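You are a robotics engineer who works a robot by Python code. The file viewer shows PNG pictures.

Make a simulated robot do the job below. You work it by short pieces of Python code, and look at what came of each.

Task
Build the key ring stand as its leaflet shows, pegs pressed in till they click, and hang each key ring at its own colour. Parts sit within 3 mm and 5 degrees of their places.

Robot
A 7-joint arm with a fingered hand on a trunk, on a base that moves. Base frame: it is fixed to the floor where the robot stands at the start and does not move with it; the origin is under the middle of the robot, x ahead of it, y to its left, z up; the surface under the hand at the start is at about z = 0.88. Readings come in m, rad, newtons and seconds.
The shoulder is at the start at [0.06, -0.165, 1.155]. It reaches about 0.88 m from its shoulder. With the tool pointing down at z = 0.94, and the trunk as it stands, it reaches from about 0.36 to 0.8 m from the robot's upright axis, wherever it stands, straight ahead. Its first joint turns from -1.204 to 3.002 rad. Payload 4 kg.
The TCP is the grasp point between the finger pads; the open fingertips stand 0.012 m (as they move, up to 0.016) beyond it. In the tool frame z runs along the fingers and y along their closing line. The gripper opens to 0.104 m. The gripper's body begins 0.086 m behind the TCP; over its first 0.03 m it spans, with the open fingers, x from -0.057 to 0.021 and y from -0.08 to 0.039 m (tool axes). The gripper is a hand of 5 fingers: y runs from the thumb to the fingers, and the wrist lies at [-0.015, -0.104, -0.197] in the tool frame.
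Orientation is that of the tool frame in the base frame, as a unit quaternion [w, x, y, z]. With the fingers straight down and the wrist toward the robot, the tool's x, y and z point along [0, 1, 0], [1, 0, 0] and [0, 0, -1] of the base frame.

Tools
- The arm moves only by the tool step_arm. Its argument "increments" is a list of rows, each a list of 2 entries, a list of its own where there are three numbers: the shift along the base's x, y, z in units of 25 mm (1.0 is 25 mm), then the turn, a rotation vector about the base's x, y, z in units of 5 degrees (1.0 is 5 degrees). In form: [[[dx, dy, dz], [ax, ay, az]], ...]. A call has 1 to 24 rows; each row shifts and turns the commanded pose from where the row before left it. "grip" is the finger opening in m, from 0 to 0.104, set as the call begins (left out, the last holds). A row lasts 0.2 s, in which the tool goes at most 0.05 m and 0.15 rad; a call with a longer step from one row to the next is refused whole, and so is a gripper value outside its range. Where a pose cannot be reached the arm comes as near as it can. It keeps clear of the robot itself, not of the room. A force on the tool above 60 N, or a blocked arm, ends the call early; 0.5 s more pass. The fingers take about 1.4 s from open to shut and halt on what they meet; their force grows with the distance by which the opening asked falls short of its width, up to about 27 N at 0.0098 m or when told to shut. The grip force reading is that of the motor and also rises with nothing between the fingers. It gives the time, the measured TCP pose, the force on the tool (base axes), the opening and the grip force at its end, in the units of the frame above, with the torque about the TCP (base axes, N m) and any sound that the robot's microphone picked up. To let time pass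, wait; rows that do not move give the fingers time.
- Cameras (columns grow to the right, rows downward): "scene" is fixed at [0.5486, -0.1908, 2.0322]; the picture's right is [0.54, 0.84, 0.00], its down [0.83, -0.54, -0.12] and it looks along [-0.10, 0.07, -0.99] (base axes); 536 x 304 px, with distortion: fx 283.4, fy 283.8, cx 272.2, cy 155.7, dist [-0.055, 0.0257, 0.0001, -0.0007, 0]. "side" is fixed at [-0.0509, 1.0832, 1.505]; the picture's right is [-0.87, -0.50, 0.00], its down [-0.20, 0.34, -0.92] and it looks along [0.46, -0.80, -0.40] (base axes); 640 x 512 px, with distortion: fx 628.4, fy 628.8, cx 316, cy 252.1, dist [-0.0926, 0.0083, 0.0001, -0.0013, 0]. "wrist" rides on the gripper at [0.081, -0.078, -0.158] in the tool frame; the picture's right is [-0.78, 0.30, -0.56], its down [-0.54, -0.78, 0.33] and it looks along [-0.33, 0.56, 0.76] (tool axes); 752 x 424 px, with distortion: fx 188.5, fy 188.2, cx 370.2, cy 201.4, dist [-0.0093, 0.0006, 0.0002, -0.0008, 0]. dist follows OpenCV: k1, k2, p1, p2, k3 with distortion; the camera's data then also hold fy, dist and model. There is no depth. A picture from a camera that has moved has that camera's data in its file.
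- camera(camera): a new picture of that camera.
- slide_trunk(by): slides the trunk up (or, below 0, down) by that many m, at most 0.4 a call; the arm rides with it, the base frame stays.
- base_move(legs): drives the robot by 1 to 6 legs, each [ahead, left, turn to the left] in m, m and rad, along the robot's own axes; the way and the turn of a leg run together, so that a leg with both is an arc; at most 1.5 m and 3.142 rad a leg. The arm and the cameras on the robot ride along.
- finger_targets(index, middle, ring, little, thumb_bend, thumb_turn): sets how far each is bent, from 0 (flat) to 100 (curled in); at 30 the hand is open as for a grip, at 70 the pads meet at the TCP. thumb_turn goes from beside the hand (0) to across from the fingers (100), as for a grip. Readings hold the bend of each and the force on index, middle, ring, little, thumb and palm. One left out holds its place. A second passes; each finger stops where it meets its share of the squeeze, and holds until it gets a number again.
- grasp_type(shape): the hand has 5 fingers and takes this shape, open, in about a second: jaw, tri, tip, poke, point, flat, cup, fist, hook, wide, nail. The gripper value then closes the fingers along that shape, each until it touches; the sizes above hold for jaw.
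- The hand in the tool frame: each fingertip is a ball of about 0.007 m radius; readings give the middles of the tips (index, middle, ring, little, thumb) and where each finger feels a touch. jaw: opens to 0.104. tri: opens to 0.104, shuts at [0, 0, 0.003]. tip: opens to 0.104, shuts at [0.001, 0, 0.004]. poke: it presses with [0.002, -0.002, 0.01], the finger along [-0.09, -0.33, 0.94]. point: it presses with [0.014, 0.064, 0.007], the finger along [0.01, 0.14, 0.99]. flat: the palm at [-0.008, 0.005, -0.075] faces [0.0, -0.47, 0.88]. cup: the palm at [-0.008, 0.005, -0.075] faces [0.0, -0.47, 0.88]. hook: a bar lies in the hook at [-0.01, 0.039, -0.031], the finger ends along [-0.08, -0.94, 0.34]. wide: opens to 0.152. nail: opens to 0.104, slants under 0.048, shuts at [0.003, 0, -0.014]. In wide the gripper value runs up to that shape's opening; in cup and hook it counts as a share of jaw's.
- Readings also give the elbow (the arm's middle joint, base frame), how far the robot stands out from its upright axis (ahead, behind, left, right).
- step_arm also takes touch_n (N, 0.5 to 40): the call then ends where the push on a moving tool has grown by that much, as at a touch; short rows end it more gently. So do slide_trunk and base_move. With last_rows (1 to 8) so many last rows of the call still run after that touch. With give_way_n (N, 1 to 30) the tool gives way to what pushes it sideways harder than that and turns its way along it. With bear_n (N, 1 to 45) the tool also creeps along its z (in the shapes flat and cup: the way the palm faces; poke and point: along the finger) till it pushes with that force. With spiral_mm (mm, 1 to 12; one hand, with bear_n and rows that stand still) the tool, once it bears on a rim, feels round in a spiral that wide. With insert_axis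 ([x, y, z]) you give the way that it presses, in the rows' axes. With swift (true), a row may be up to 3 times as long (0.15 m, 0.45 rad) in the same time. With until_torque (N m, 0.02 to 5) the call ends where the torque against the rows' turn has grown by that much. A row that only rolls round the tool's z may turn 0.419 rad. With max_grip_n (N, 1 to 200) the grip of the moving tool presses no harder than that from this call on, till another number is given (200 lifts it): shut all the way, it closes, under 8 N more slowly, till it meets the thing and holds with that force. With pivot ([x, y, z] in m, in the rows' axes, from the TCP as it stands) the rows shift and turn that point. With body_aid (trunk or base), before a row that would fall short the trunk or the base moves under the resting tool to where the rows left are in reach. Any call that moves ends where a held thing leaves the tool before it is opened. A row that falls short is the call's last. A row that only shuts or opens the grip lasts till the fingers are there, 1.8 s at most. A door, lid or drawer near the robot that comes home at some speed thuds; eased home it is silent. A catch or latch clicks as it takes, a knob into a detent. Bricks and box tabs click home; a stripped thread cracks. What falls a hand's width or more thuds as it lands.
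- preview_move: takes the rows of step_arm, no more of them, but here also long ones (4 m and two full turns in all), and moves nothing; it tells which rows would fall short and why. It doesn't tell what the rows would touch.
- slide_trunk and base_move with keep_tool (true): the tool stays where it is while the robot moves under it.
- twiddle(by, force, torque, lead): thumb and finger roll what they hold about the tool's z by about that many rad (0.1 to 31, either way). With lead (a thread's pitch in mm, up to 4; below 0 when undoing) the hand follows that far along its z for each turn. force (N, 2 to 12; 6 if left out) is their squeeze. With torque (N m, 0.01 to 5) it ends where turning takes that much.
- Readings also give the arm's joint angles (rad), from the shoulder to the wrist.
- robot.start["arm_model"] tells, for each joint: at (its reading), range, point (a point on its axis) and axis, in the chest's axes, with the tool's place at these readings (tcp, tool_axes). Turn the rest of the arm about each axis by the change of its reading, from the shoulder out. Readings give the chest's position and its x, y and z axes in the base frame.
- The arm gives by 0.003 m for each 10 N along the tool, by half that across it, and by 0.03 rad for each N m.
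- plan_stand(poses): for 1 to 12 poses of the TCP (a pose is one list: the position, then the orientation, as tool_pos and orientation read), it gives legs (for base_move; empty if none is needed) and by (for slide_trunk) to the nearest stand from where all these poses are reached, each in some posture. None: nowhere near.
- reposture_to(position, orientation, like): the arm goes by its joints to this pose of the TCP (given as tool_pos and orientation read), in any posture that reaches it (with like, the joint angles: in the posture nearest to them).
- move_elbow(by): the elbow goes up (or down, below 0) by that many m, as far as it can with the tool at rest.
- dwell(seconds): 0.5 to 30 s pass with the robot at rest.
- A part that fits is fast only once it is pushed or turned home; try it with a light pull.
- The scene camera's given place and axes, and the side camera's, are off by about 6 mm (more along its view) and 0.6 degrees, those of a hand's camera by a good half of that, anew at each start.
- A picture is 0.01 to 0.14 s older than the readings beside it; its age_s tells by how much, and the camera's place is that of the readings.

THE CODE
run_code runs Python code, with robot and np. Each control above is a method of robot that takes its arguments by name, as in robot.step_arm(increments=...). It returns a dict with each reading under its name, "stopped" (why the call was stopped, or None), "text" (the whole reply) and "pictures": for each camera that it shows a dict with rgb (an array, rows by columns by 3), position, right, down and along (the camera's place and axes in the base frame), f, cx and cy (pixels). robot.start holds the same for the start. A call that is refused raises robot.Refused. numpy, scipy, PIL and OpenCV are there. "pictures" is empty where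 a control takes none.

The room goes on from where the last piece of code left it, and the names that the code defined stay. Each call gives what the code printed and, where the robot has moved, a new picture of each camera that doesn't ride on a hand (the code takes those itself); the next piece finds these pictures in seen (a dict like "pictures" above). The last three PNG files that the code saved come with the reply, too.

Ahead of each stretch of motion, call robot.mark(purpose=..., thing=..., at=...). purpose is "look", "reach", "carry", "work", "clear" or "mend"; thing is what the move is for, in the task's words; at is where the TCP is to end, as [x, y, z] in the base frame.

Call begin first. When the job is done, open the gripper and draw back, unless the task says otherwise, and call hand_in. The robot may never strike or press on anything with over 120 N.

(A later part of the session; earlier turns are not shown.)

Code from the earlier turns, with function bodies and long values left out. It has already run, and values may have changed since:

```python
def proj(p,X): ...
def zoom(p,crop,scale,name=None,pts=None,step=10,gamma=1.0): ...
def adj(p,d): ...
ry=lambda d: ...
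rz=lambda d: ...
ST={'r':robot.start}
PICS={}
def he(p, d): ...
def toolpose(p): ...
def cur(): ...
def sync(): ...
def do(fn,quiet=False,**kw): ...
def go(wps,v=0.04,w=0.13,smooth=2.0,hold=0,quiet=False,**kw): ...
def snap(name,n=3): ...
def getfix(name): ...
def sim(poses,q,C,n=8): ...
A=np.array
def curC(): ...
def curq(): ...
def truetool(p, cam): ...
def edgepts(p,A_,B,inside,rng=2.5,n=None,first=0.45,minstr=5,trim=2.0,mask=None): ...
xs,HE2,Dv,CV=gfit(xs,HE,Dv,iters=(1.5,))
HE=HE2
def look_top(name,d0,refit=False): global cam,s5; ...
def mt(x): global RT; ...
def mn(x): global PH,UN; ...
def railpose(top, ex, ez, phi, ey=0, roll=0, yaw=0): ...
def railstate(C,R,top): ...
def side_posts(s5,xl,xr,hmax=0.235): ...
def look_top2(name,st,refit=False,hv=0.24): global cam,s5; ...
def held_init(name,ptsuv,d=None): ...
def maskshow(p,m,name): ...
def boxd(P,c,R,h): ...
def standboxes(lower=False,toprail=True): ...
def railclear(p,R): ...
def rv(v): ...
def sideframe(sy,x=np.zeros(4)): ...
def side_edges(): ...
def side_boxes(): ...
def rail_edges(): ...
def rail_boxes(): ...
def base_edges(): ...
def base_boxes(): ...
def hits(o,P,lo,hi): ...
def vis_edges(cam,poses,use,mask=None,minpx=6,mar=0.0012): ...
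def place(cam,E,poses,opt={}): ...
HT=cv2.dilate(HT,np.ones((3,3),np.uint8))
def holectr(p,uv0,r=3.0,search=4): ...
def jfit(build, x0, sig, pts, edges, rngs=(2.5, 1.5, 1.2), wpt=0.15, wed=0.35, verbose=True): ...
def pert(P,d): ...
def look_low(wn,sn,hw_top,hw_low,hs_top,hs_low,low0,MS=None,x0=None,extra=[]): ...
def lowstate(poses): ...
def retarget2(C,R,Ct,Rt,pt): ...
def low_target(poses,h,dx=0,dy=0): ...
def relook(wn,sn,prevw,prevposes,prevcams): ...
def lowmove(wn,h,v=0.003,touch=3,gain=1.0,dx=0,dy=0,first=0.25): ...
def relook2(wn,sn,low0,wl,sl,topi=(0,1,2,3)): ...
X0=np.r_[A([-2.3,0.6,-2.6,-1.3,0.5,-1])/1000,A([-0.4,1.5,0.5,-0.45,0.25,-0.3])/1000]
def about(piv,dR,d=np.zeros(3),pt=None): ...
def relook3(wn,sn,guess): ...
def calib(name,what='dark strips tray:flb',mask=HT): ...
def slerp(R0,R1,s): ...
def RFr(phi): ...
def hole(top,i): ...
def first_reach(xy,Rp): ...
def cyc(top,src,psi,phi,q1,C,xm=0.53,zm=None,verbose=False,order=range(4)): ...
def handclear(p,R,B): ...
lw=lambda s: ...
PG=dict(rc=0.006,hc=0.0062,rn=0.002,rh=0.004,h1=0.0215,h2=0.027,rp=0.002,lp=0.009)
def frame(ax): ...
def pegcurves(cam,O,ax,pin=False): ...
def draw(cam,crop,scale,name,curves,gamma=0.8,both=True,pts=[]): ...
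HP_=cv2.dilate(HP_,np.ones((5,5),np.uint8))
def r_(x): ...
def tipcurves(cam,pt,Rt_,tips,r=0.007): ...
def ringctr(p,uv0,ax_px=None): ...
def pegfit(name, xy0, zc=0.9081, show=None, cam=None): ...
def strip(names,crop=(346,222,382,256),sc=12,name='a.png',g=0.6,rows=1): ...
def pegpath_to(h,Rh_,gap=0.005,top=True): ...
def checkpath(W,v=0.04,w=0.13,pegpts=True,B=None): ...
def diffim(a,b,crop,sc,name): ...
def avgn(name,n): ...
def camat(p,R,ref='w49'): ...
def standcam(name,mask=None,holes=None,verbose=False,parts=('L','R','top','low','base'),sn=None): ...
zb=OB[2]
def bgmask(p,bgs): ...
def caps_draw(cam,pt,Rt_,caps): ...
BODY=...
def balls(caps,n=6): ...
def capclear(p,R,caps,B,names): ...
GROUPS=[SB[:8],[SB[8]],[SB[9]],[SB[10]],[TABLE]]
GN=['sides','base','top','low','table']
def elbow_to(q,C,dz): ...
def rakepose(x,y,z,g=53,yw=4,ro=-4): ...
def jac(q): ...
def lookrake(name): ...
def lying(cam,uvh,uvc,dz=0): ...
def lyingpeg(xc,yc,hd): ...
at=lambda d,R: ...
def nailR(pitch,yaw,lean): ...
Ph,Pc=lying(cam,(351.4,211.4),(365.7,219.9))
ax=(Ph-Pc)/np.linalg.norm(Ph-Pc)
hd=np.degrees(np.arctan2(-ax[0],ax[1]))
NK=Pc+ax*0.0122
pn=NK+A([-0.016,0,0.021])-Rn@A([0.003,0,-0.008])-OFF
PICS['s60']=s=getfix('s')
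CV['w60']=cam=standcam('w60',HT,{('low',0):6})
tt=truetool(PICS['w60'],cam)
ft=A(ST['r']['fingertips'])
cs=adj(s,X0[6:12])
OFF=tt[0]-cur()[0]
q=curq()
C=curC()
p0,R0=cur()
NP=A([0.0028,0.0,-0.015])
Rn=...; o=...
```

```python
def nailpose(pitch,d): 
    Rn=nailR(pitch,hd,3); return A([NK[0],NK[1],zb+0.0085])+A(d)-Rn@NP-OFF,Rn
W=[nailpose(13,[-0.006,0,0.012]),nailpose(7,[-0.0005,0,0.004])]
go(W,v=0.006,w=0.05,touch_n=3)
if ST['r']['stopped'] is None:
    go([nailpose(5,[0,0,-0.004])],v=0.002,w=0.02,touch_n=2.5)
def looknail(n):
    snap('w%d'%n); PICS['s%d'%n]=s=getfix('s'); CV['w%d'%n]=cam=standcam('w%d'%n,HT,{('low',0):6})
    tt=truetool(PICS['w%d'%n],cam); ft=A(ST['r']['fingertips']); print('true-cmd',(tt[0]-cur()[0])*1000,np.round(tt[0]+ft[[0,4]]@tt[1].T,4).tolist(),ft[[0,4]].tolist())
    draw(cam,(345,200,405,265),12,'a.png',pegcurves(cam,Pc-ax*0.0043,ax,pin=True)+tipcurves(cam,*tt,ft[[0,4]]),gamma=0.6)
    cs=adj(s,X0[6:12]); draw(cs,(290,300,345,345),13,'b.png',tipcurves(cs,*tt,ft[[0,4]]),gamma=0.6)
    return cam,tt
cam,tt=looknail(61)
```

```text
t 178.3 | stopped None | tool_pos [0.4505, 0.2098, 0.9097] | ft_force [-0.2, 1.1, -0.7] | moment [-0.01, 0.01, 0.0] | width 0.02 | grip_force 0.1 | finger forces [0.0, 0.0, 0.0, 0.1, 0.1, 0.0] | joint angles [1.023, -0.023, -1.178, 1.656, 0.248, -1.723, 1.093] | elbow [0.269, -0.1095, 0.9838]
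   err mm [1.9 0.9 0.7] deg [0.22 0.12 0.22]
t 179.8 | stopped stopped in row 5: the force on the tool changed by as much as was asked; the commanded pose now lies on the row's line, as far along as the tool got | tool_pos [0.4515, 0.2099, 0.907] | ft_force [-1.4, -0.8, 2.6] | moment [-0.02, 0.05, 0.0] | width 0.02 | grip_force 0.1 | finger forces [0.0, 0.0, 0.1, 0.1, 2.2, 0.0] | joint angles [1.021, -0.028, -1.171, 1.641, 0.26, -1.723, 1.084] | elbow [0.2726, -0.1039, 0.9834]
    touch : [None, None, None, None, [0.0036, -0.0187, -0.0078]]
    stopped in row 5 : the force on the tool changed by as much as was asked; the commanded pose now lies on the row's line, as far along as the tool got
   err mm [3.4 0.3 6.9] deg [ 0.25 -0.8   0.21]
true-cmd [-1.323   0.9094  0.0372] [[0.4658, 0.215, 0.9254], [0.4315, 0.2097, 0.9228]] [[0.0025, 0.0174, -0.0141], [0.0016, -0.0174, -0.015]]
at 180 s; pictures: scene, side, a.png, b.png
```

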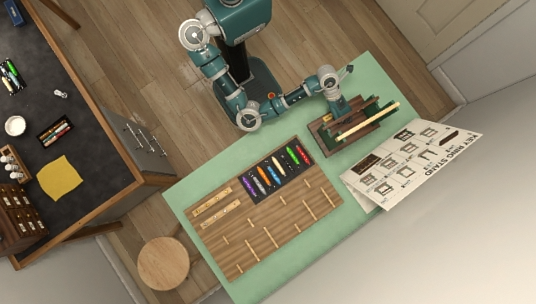

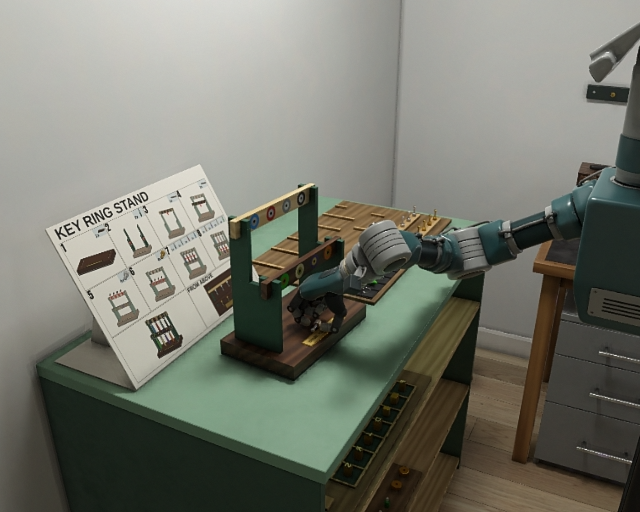

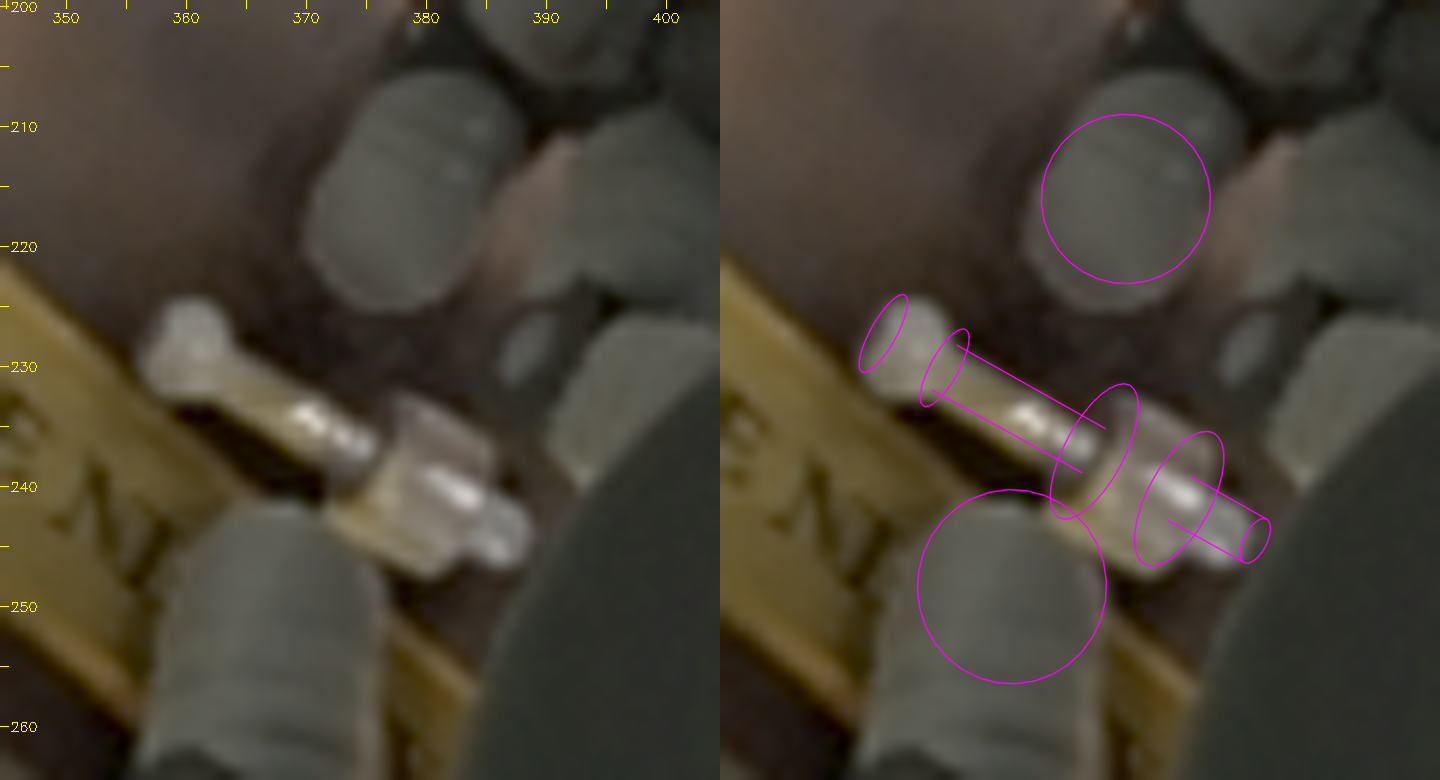

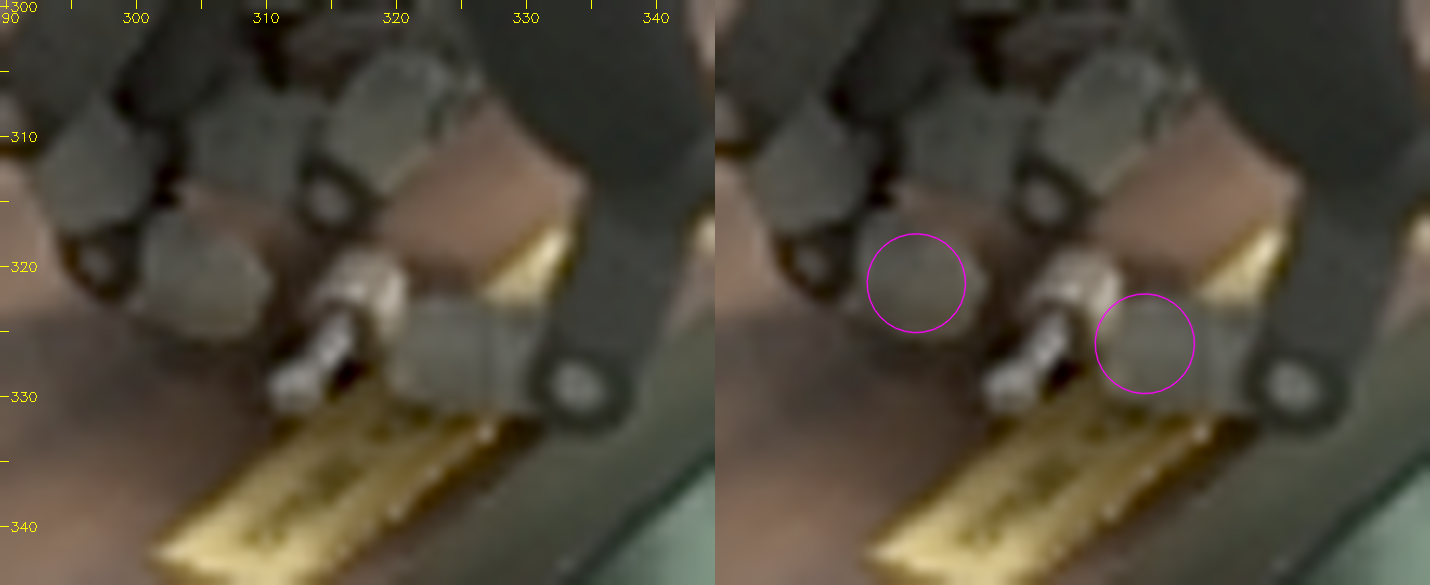

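```python
import inspect
sync()
p=snap('w62')
print(PG, NP, OFF, zb, hd)
from PIL import Image
Image.fromarray(p['rgb'].astype(np.uint8)).resize((1504,848),Image.LANCZOS).save('/tmp/w62.png')
```

```text
{'rc': 0.006, 'hc': 0.0086, 'rn': 0.002, 'rh': 0.0034, 'h1': 0.0232, 'h2': 0.029, 'rp': 0.002, 'lp': 0.008} [ 0.0028  0.     -0.015 ] [0.0008 0.0012 0.0005] 0.9136286043345577 7.365224338436493
at 180 s; pictures: w62.png
```

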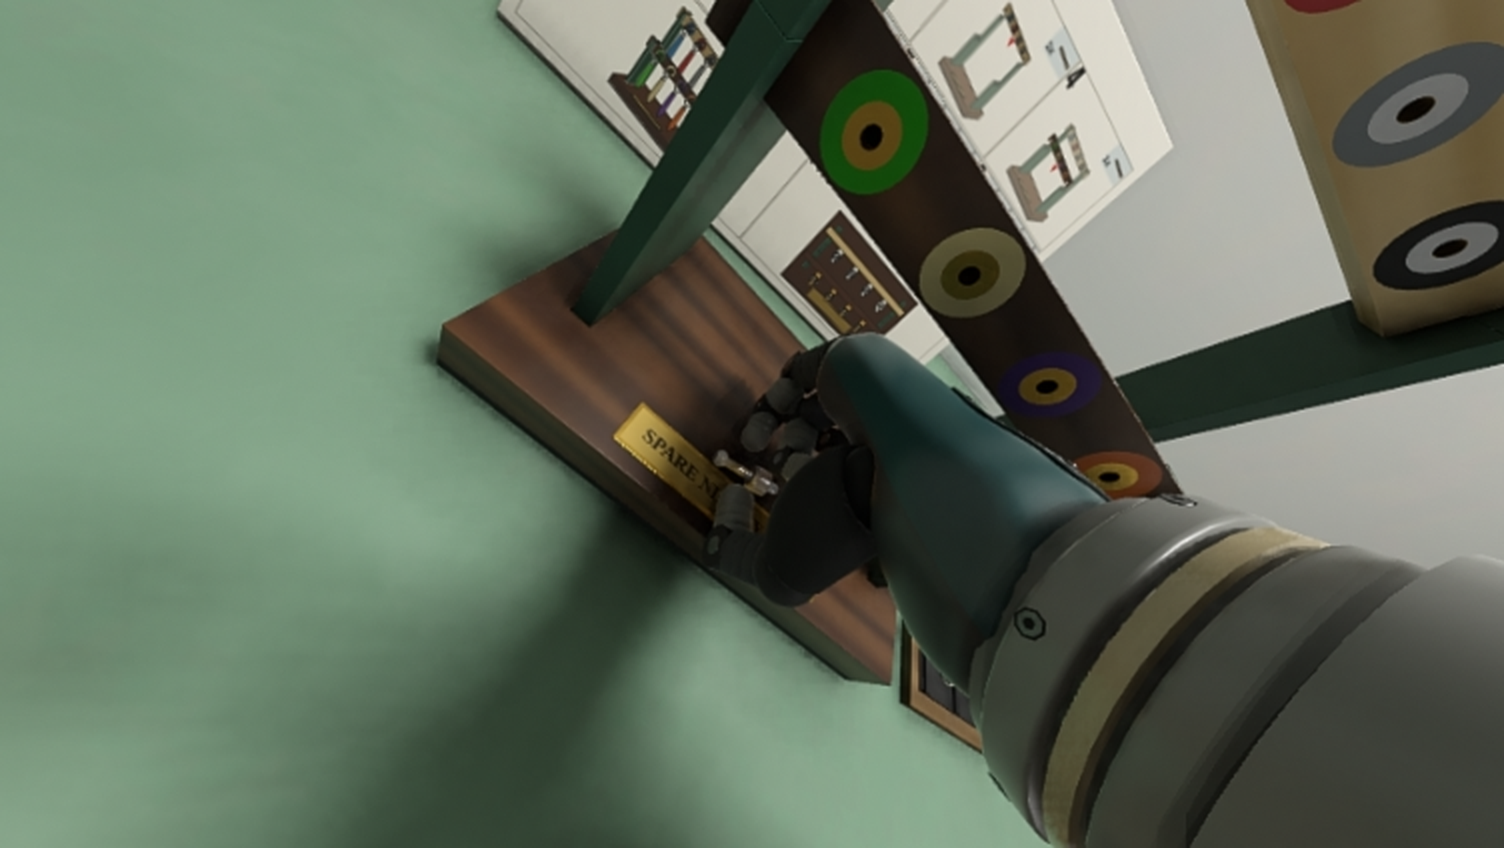

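```python
robot.mark(purpose='mend',thing='fallen silver peg',at=[0.4515,0.21,0.907])
Z0=[[0,0,0],[0,0,0]]
r=do('step_arm',increments=[Z0]*4,grip=0.0,max_grip_n=5,bear_n=3)
print(r['text'][:1500])
p=snap('w63')
zoom(p,(330,190,430,290),9,'/tmp/w63.png',gamma=0.7);
```

```text
t 182.3 | stopped None | tool_pos [0.4512, 0.2106, 0.9065] | ft_force [0.9, 0.3, 2.0] | moment [-0.02, 0.01, -0.02] | width 0.0001 | grip_force 5.2 | finger forces [4.1, 0.0, 0.1, 0.1, 4.2, 0.0] | joint angles [1.021, -0.031, -1.173, 1.634, 0.262, -1.724, 1.08] | elbow [0.2707, -0.1052, 0.9843]
    mean force : [0.29, -0.17, 2.74]
    touch : [[0.0047, -0.0015, -0.0131], None, None, None, [0.0022, -0.0045, -0.0126]]
t: 182.3
tool_pos: [0.4512, 0.2106, 0.9065]
orientation: [0.053, 0.659, 0.75, 0.018]
ft_force: [0.9, 0.3, 2.0]
mean force: [0.29, -0.17, 2.74]
moment: [-0.02, 0.01, -0.02]
width: 0.0001
grip_force: 5.2
shape: nail
bend: [76.0, 100.0, 100.0, 100.0, 100.0, 100.0]
finger forces: [4.1, 0.0, 0.1, 0.1, 4.2, 0.0]
fingertips: [[0.0054, 0.0047, -0.0135], [-0.0091, -0.003, -0.0571], [-0.0247, -0.0063, -0.0641], [-0.0364, -0.0063, -0.0688], [0.0017, -0.0095, -0.0156]]
touch: [[0.0047, -0.0015, -0.0131], -, -, -, [0.0022, -0.0045, -0.0126]]
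joint angles: [1.021, -0.031, -1.173, 1.634, 0.262, -1.724, 1.08]
elbow: [0.2707, -0.1052, 0.9843]
joints allow a turn about the tool's z of: [0.524, -2.793]
trunk travel left (down, up): [-0.648, 0.262]
robot x, y, heading: [-0.0837, 0.0286, -0.002]
stands out: [0.579, 0.24, 0.24, 0.24]
chest position: [-0.0798, 0.0311, 1.1537]
chest axes: [[1.0, 0.0, -0.0024], [0.0, 1.0, 0.0006], [0.0024, -0.0006, 1.0]]
at 182 s; pictures: scene, side, w63.png
```

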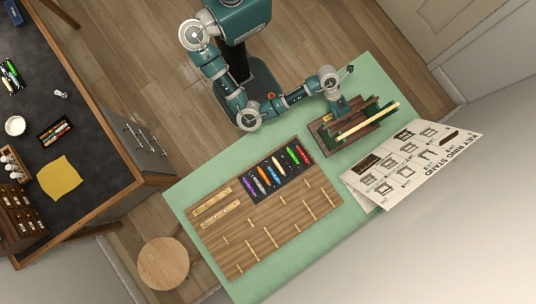

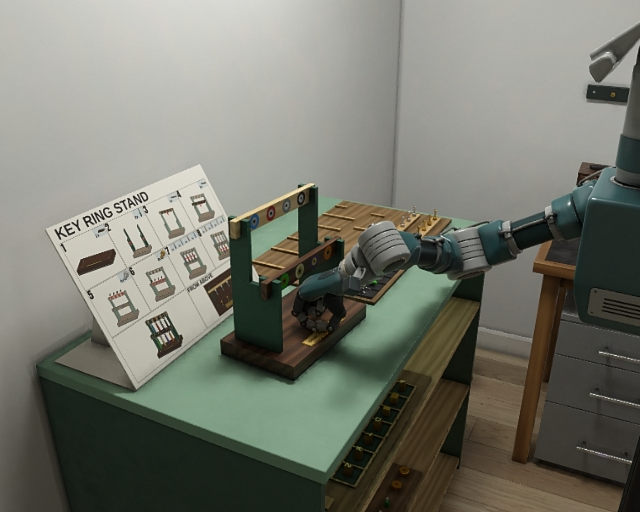

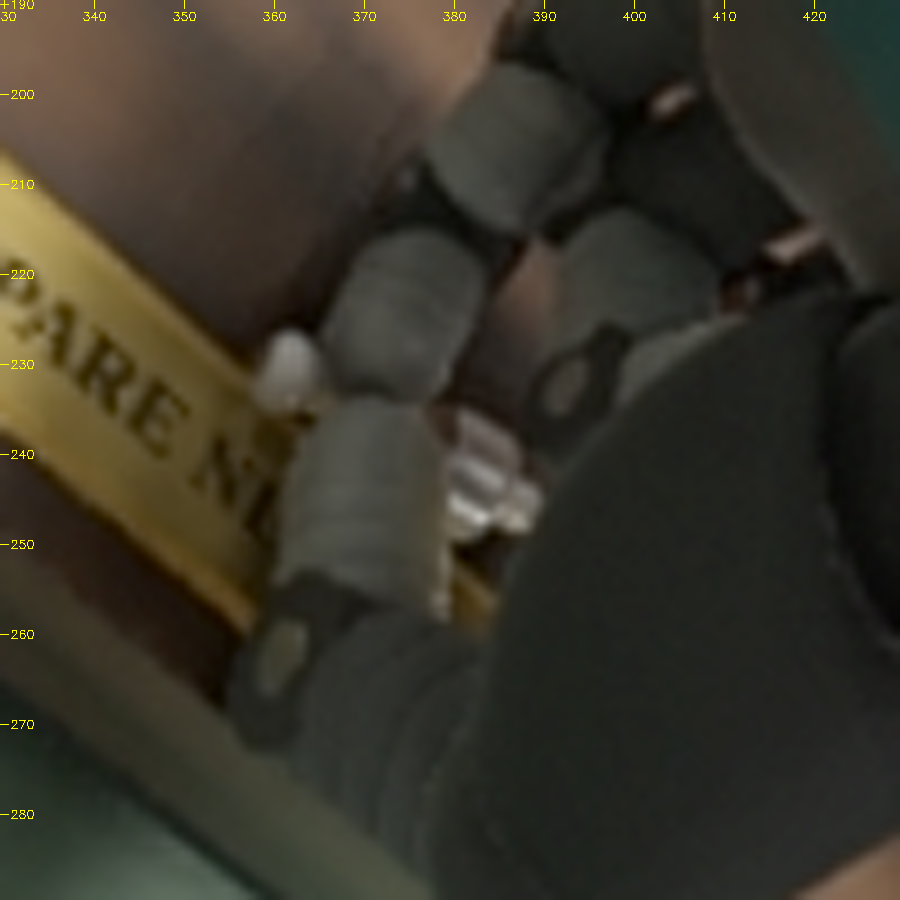

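```python
sync(); p0,R0=cur(); print(p0, nailpose(5,[0,0,0]), )
W=[(p0+A([-0.001,0,0.005]),nailR(7,hd,3)),nailpose(13,[-.008,0,.013]),(A([0.432,0.21,0.927]),nailR(15,hd,3))]
for pp,RR in [(p0,R0)]+W: print(np.round(pp,4),capclear(pp,RR,BODY,GROUPS,GN))
print(sim([(p0,R0)]+W,curq(),curC())[1:])
```

```text
[0.4503 0.2107 0.9078] (array([0.4484, 0.2086, 0.9069]), array([[-0.1235,  0.988 ,  0.093 ],
       [ 0.991 ,  0.1277, -0.0407],
       [-0.0521,  0.0872, -0.9948]]))
[0.4503 0.2107 0.9078] {'sides': 54.6, 'base': 67.6, 'top': 113.0, 'low': 2.0, 'table': 98.2}
[0.4493 0.2107 0.9128] {'sides': 53.9, 'base': 73.0, 'top': 110.2, 'low': -2.6, 'table': 103.7}
[0.4424 0.2089 0.9202] {'sides': 50.4, 'base': 81.6, 'top': 113.4, 'low': 6.4, 'table': 112.2}
[0.432 0.21  0.927] {'sides': 53.3, 'base': 88.6, 'top': 117.7, 'low': 19.9, 'table': 117.7}
(np.float64(4.109544920116752e-05), np.float64(0.24698339413304882), np.float64(1.7218580278469213), array([0.0265, 0.0326, 0.1801]))
at 182 s; pictures: none, as the robot has not moved
```

```python
robot.mark(purpose='mend',thing='fallen silver peg',at=[0.432,0.21,0.927])
W=[(p0+A([-0.002,0,0.004]),nailR(8.5,hd,3)),nailpose(13,[-.008,0,.013]),(A([0.432,0.21,0.927]),nailR(15,hd,3))]
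r=go(W,v=0.007,w=0.06,smooth=1.0)
p=snap('w64')
zoom(p,(330,190,430,290),9,'/tmp/w64.png',gamma=0.7);
```

```text
t 184.0 | stopped None | tool_pos [0.4329, 0.2089, 0.9231] | ft_force [-0.4, 0.5, -0.8] | moment [-0.01, 0.0, 0.0] | width 0.0001 | grip_force 4.9 | finger forces [2.9, 0.0, 0.0, 0.0, 2.5, 0.1] | joint angles [1.004, 0.0, -1.246, 1.789, 0.11, -1.763, 1.155] | elbow [0.2645, -0.1134, 0.9752]
    touch : [[0.0032, -0.0014, -0.0105], None, None, None, [0.0025, -0.0043, -0.0125]]
   err mm [-0.2 -1.  -1.8] deg [-0.11  0.06  0.2 ]
at 184 s; pictures: scene, side, w64.png
```

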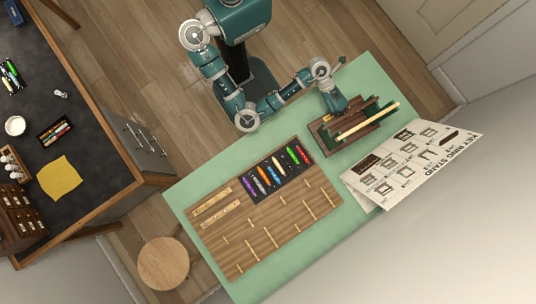

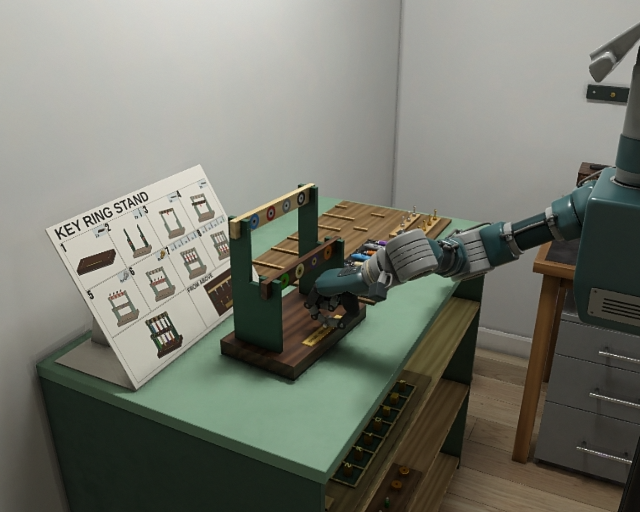

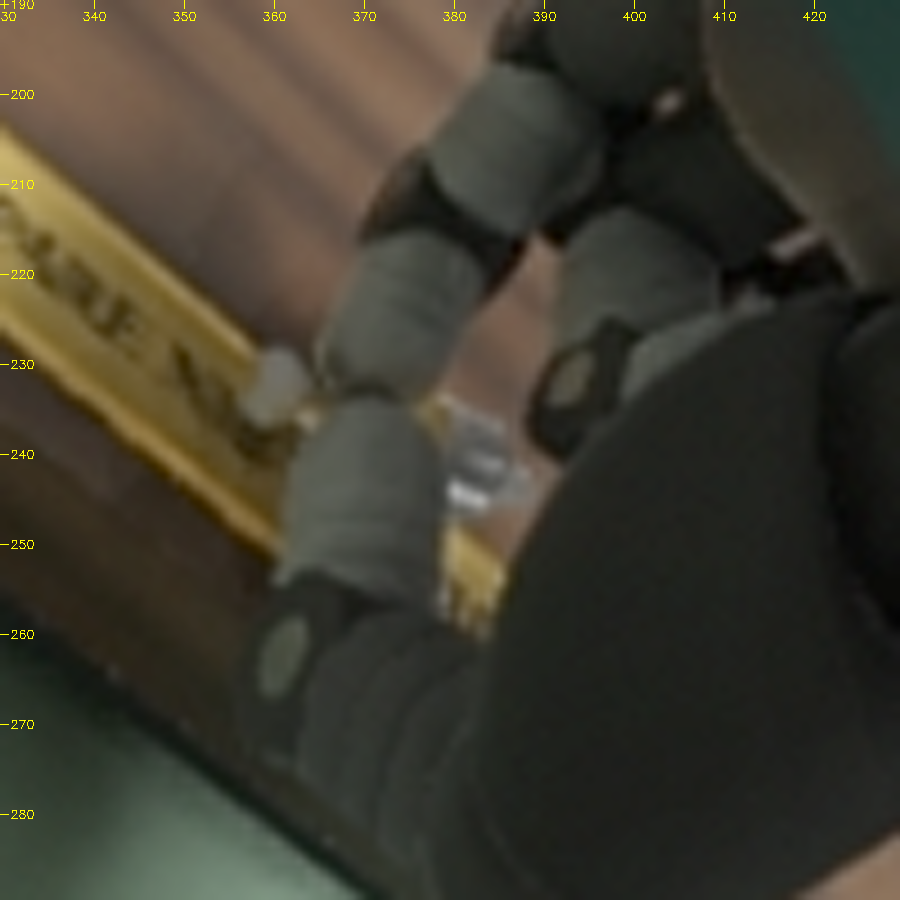

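```python
p=snap('w65',5); print(ST['r']['t'])
a=zoom(PICS['w63'],(350,220,400,260),16,gamma=0.7);b=zoom(PICS['w64'],(350,220,400,260),16,gamma=0.7);c=zoom(PICS['w65'],(350,220,400,260),16,gamma=0.7)
Image.fromarray(np.vstack([np.hstack([a,b]),np.hstack([c,c*0])])).save('/tmp/a.png')
```

```text
184.0
at 184 s; pictures: a.png
```

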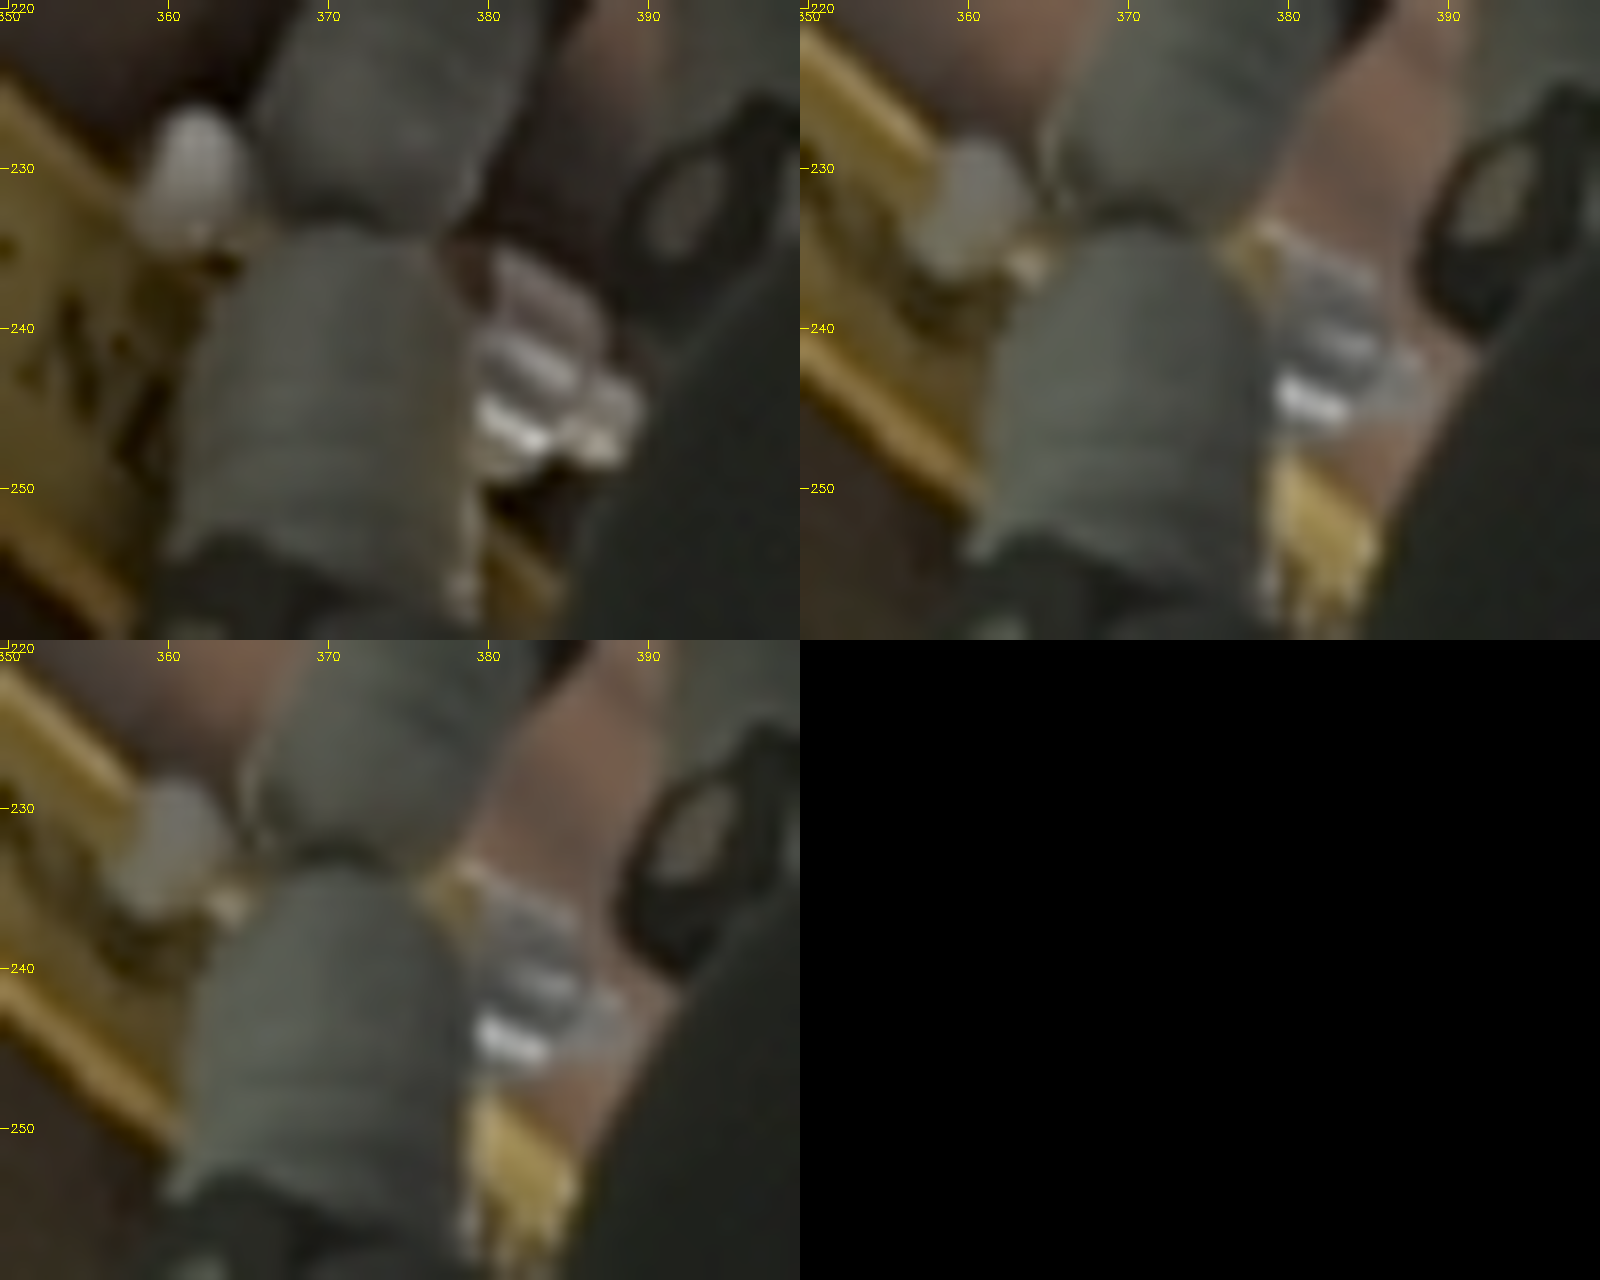

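```python
def toolcam(name):
    c=he(PICS[name],HE); pt,Rt=toolpose(PICS[name]); d=dict(c)
    for k in('right','down','along'): d[k]=Rt.T@A(c[k])
    d['position']=Rt.T@(A(c['position'])-pt); return d
from scipy.optimize import least_squares
def pegtool(x,c0):
    ax=ry(x[0])@rz(x[1])@A([1.,0,0]); c=c0+x[3:6]/1000
    return c-ax*(0.0159+x[2]/1000),ax
def fitin(name,head,col,pin,c0):
    cam=toolcam(name)
    def f(x):
        O,ax=pegtool(x,c0)
        P=A([O+ax*0.0261,O+ax*0.0043,O-ax*0.007])
        e=(proj(cam,P)-A([head,col,pin]))/A([0.3,0.4,0.7])[:,None]
        return np.r_[e.ravel(),x[0]/30,x[1]/8,x[2]/2,x[3]/0.01,x[4]/0.8,x[5]/0.8]
    s=least_squares(f,np.zeros(6)); O,ax=pegtool(s.x,c0); print(name,np.round(s.x,1),'cost',round(s.cost,2),'O',np.round(O*1000,1),'ax',np.round(ax,3))
    return O,ax,cam
O1,a1,cm=fitin('w63',(361.3,230.7),(382.7,242.3),(388,246),A([0.0035,-0.003,-0.0128]))
draw(cm,(350,220,400,260),14,'/tmp/a.png',pegcurves(cm,O1,a1,True),gamma=0.7)
O2,a2,cm=fitin('w65',(359.8,232.5),(382,240.7),(387,244),A([0.0029,-0.0029,-0.0115]))
draw(cm,(350,220,400,260),14,'/tmp/b.png',pegcurves(cm,O2,a2,True),gamma=0.7)
pt,Rt=toolpose(PICS['w63']); print(Rt@a1); pt,Rt=toolpose(PICS['w65']); print(Rt@a2)
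```

```text
w63 [-7.9  1.2  1.2 -0.  -1.6  0.5] cost 21.59 O [-13.5  -4.9 -14.7] ax [0.99  0.021 0.138]
w65 [-7.6 -6.6  0.4 -0.  -1.9  0.6] cost 24.06 O [-13.2  -2.9 -13. ] ax [ 0.985 -0.116  0.132]
[-0.0904  0.978  -0.1882]
[-0.1924  0.959  -0.2082]
at 184 s; pictures: a.png, b.png
```

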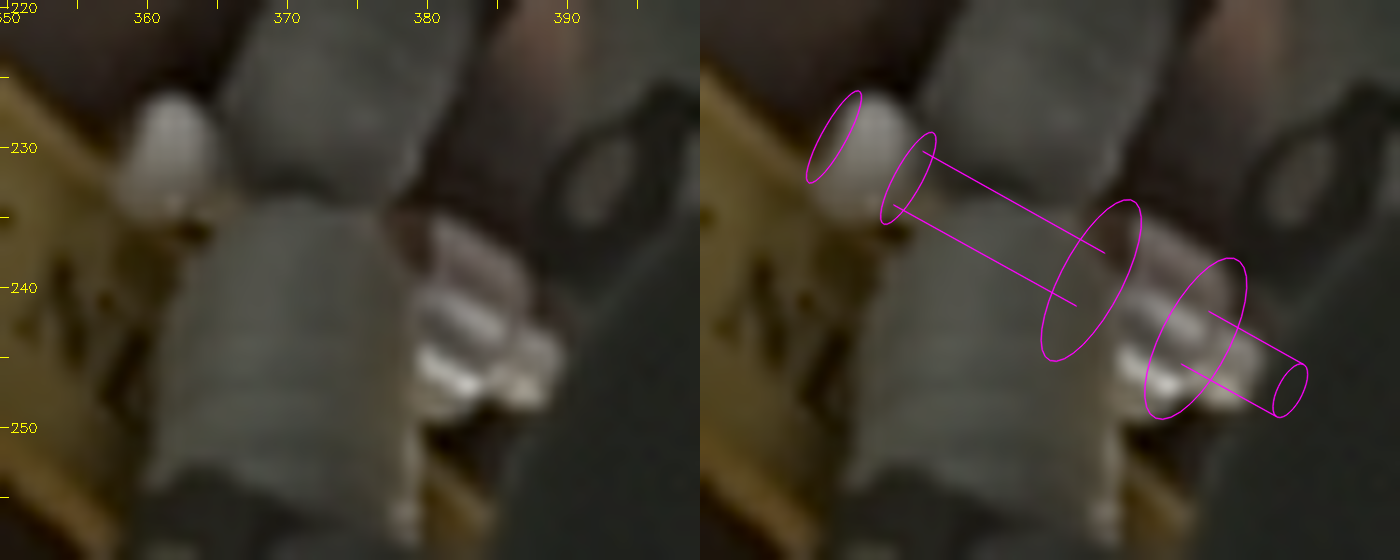

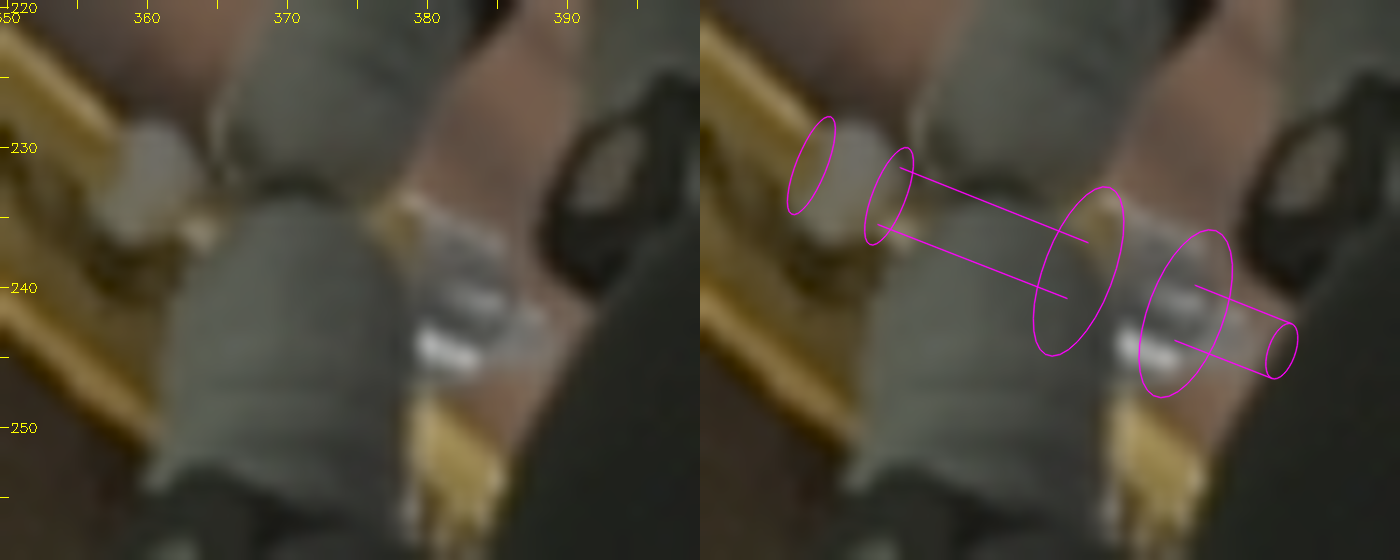

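```python
cam=he(PICS['w62'],HE); O,ax=lyingpeg(0.449,0.2011,hd)
draw(cam,(350,215,400,255),14,'/tmp/a.png',pegcurves(cam,O,ax,True),gamma=0.7)
print([k for k in PICS][-20:])
cam=he(PICS['w60'],HE); c=proj(cam,O+ax*0.01); c=np.round(c).astype(int)
draw(cam,(c[0]-25,c[1]-20,c[0]+25,c[1]+20),14,'/tmp/b.png',pegcurves(cam,O,ax,True),gamma=0.7)
```

```text
['s53', 'w54', 'w55', 's55', 'w56', 's56', 'w57', 's57', 'w58', 's58', 'w59', 's59', 'w60', 's60', 'w61', 's61', 'w62', 'w63', 'w64', 'w65']
at 184 s; pictures: a.png, b.png
```

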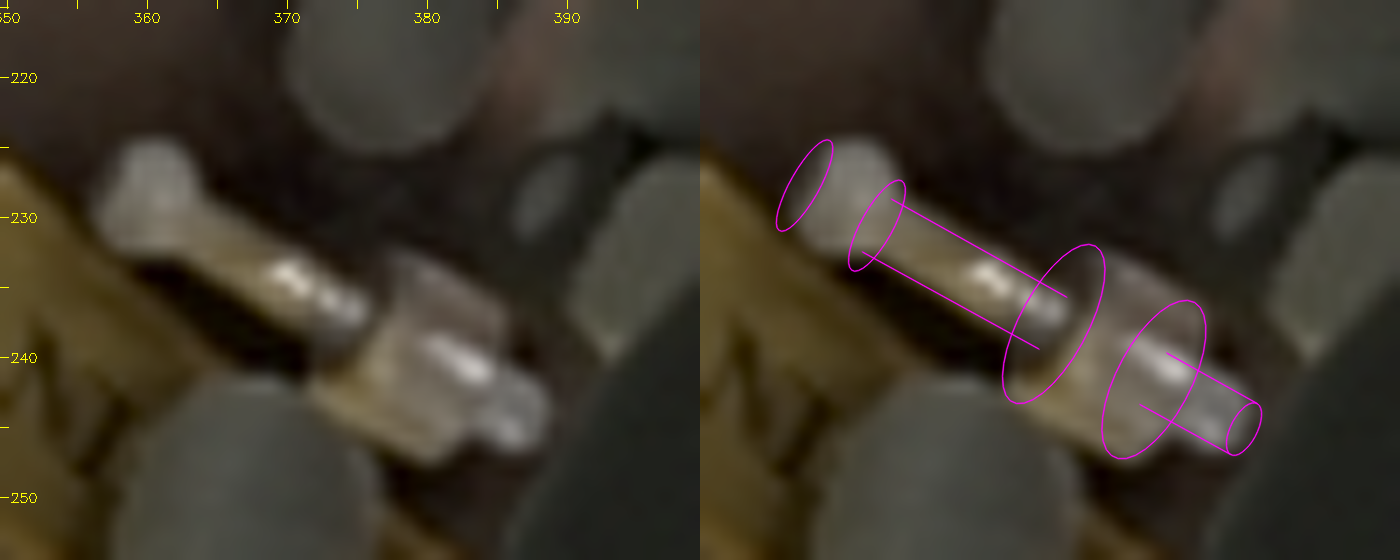

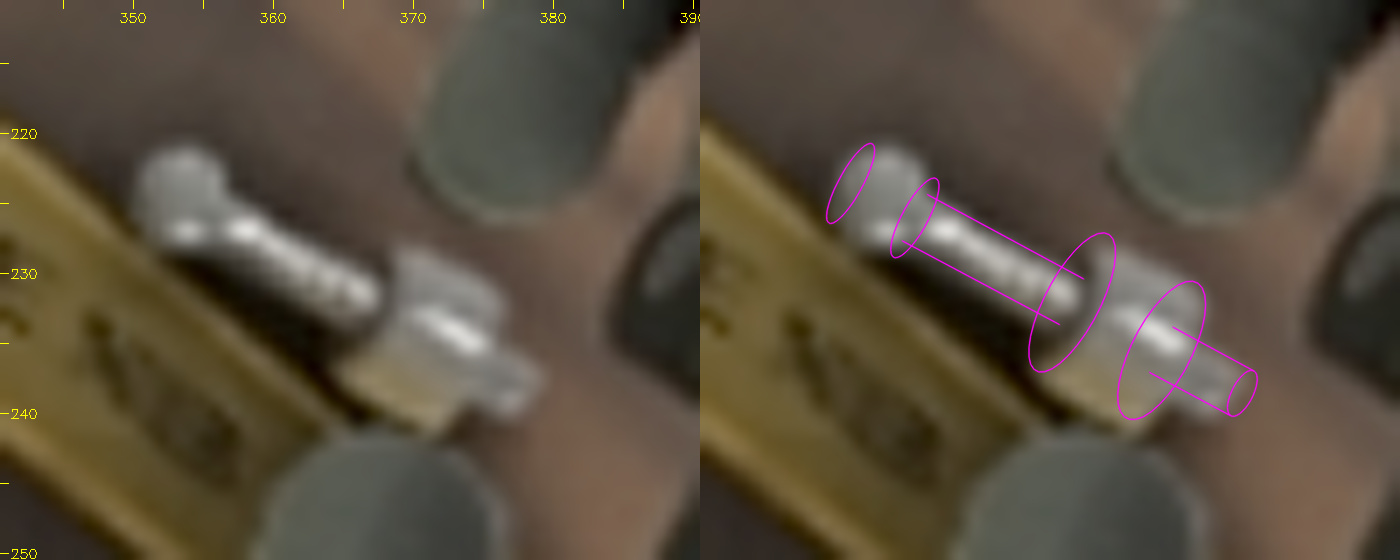

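```python
PG['rp']=0.0024; PG['lp']=0.0072
def fitin(name,head,colb,c0,sy=0.8,spsi=8,hh=0.0253,x0=np.zeros(6)):
    cam=toolcam(name)
    def f(x):
        O,ax=pegtool(x,c0)
        P=A([O+ax*hh,O])
        e=(proj(cam,P)-A([head,colb]))/0.3
        return np.r_[e.ravel(),x[0]/30,x[1]/spsi,x[2]/2,x[3]/0.01,x[4]/sy,x[5]/sy]
    s=least_squares(f,x0); O,ax=pegtool(s.x,c0); 
    print(name,np.round(s.x,1),'sd',np.round(np.sqrt(np.diag(np.linalg.inv(s.jac.T@s.jac))),1),'cost',round(s.cost,2),'O',np.round(O*1000,1),'ax',np.round(ax,3),'tip',np.round((O-ax*0.0072)*1000,1))
    return O,ax,cam
pt,Rt=toolpose(PICS['w62']); O,ax=lyingpeg(0.449,0.2011,hd); print('w62 true',np.round(Rt.T@(O-pt)*1000,1),np.round(Rt.T@ax,3), proj(he(PICS['w62'],HE),A([O+ax*0.0253,O])))
O1,a1,cm=fitin('w63',(361.3,230.7),(384.5,244.6),A([0.0035,-0.003,-0.0128]))
draw(cm,(350,220,400,260),14,'/tmp/a.png',pegcurves(cm,O1,a1,True),gamma=0.7)
O2,a2,cm=fitin('w65',(359.8,232.5),(383.7,242.2),A([0.0029,-0.0029,-0.0115]))
draw(cm,(350,220,400,260),14,'/tmp/b.png',pegcurves(cm,O2,a2,True),gamma=0.7)
s=getfix('s'); PICS['s65']=s
sc=adj(s,X0[6:12]); pt,Rt=toolpose(PICS['w65']); c=np.round(proj(sc,pt+Rt@O2)).astype(int); print(c)
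draw(sc,(c[0]-25,c[1]-25,c[0]+25,c[1]+20),14,'/tmp/c.png',pegcurves(sc,pt+Rt@O2,Rt@a2,True),gamma=0.6)
```

```text
w62 true [-12.1  -2.7 -10.6] [ 0.997 -0.01   0.079] [[360.2684 229.5688]
 [381.8664 241.5481]]
w63 [-16.3   7.3   0.5  -0.   -1.8   0.8] sd [4.8 2.4 0.4 0.  0.4 0.7] cost 3.81 O [-12.1  -6.9 -16.6] ax [0.952 0.127 0.278] tip [-18.9  -7.8 -18.6]
w65 [-12.4  -3.8  -0.4  -0.   -2.    0.9] sd [2.9 1.5 0.4 0.  0.4 0.7] cost 4.06 O [-12.2  -3.8 -14. ] ax [ 0.974 -0.066  0.215] tip [-19.2  -3.4 -15.5]
[329 316]
at 184 s; pictures: a.png, b.png, c.png
```

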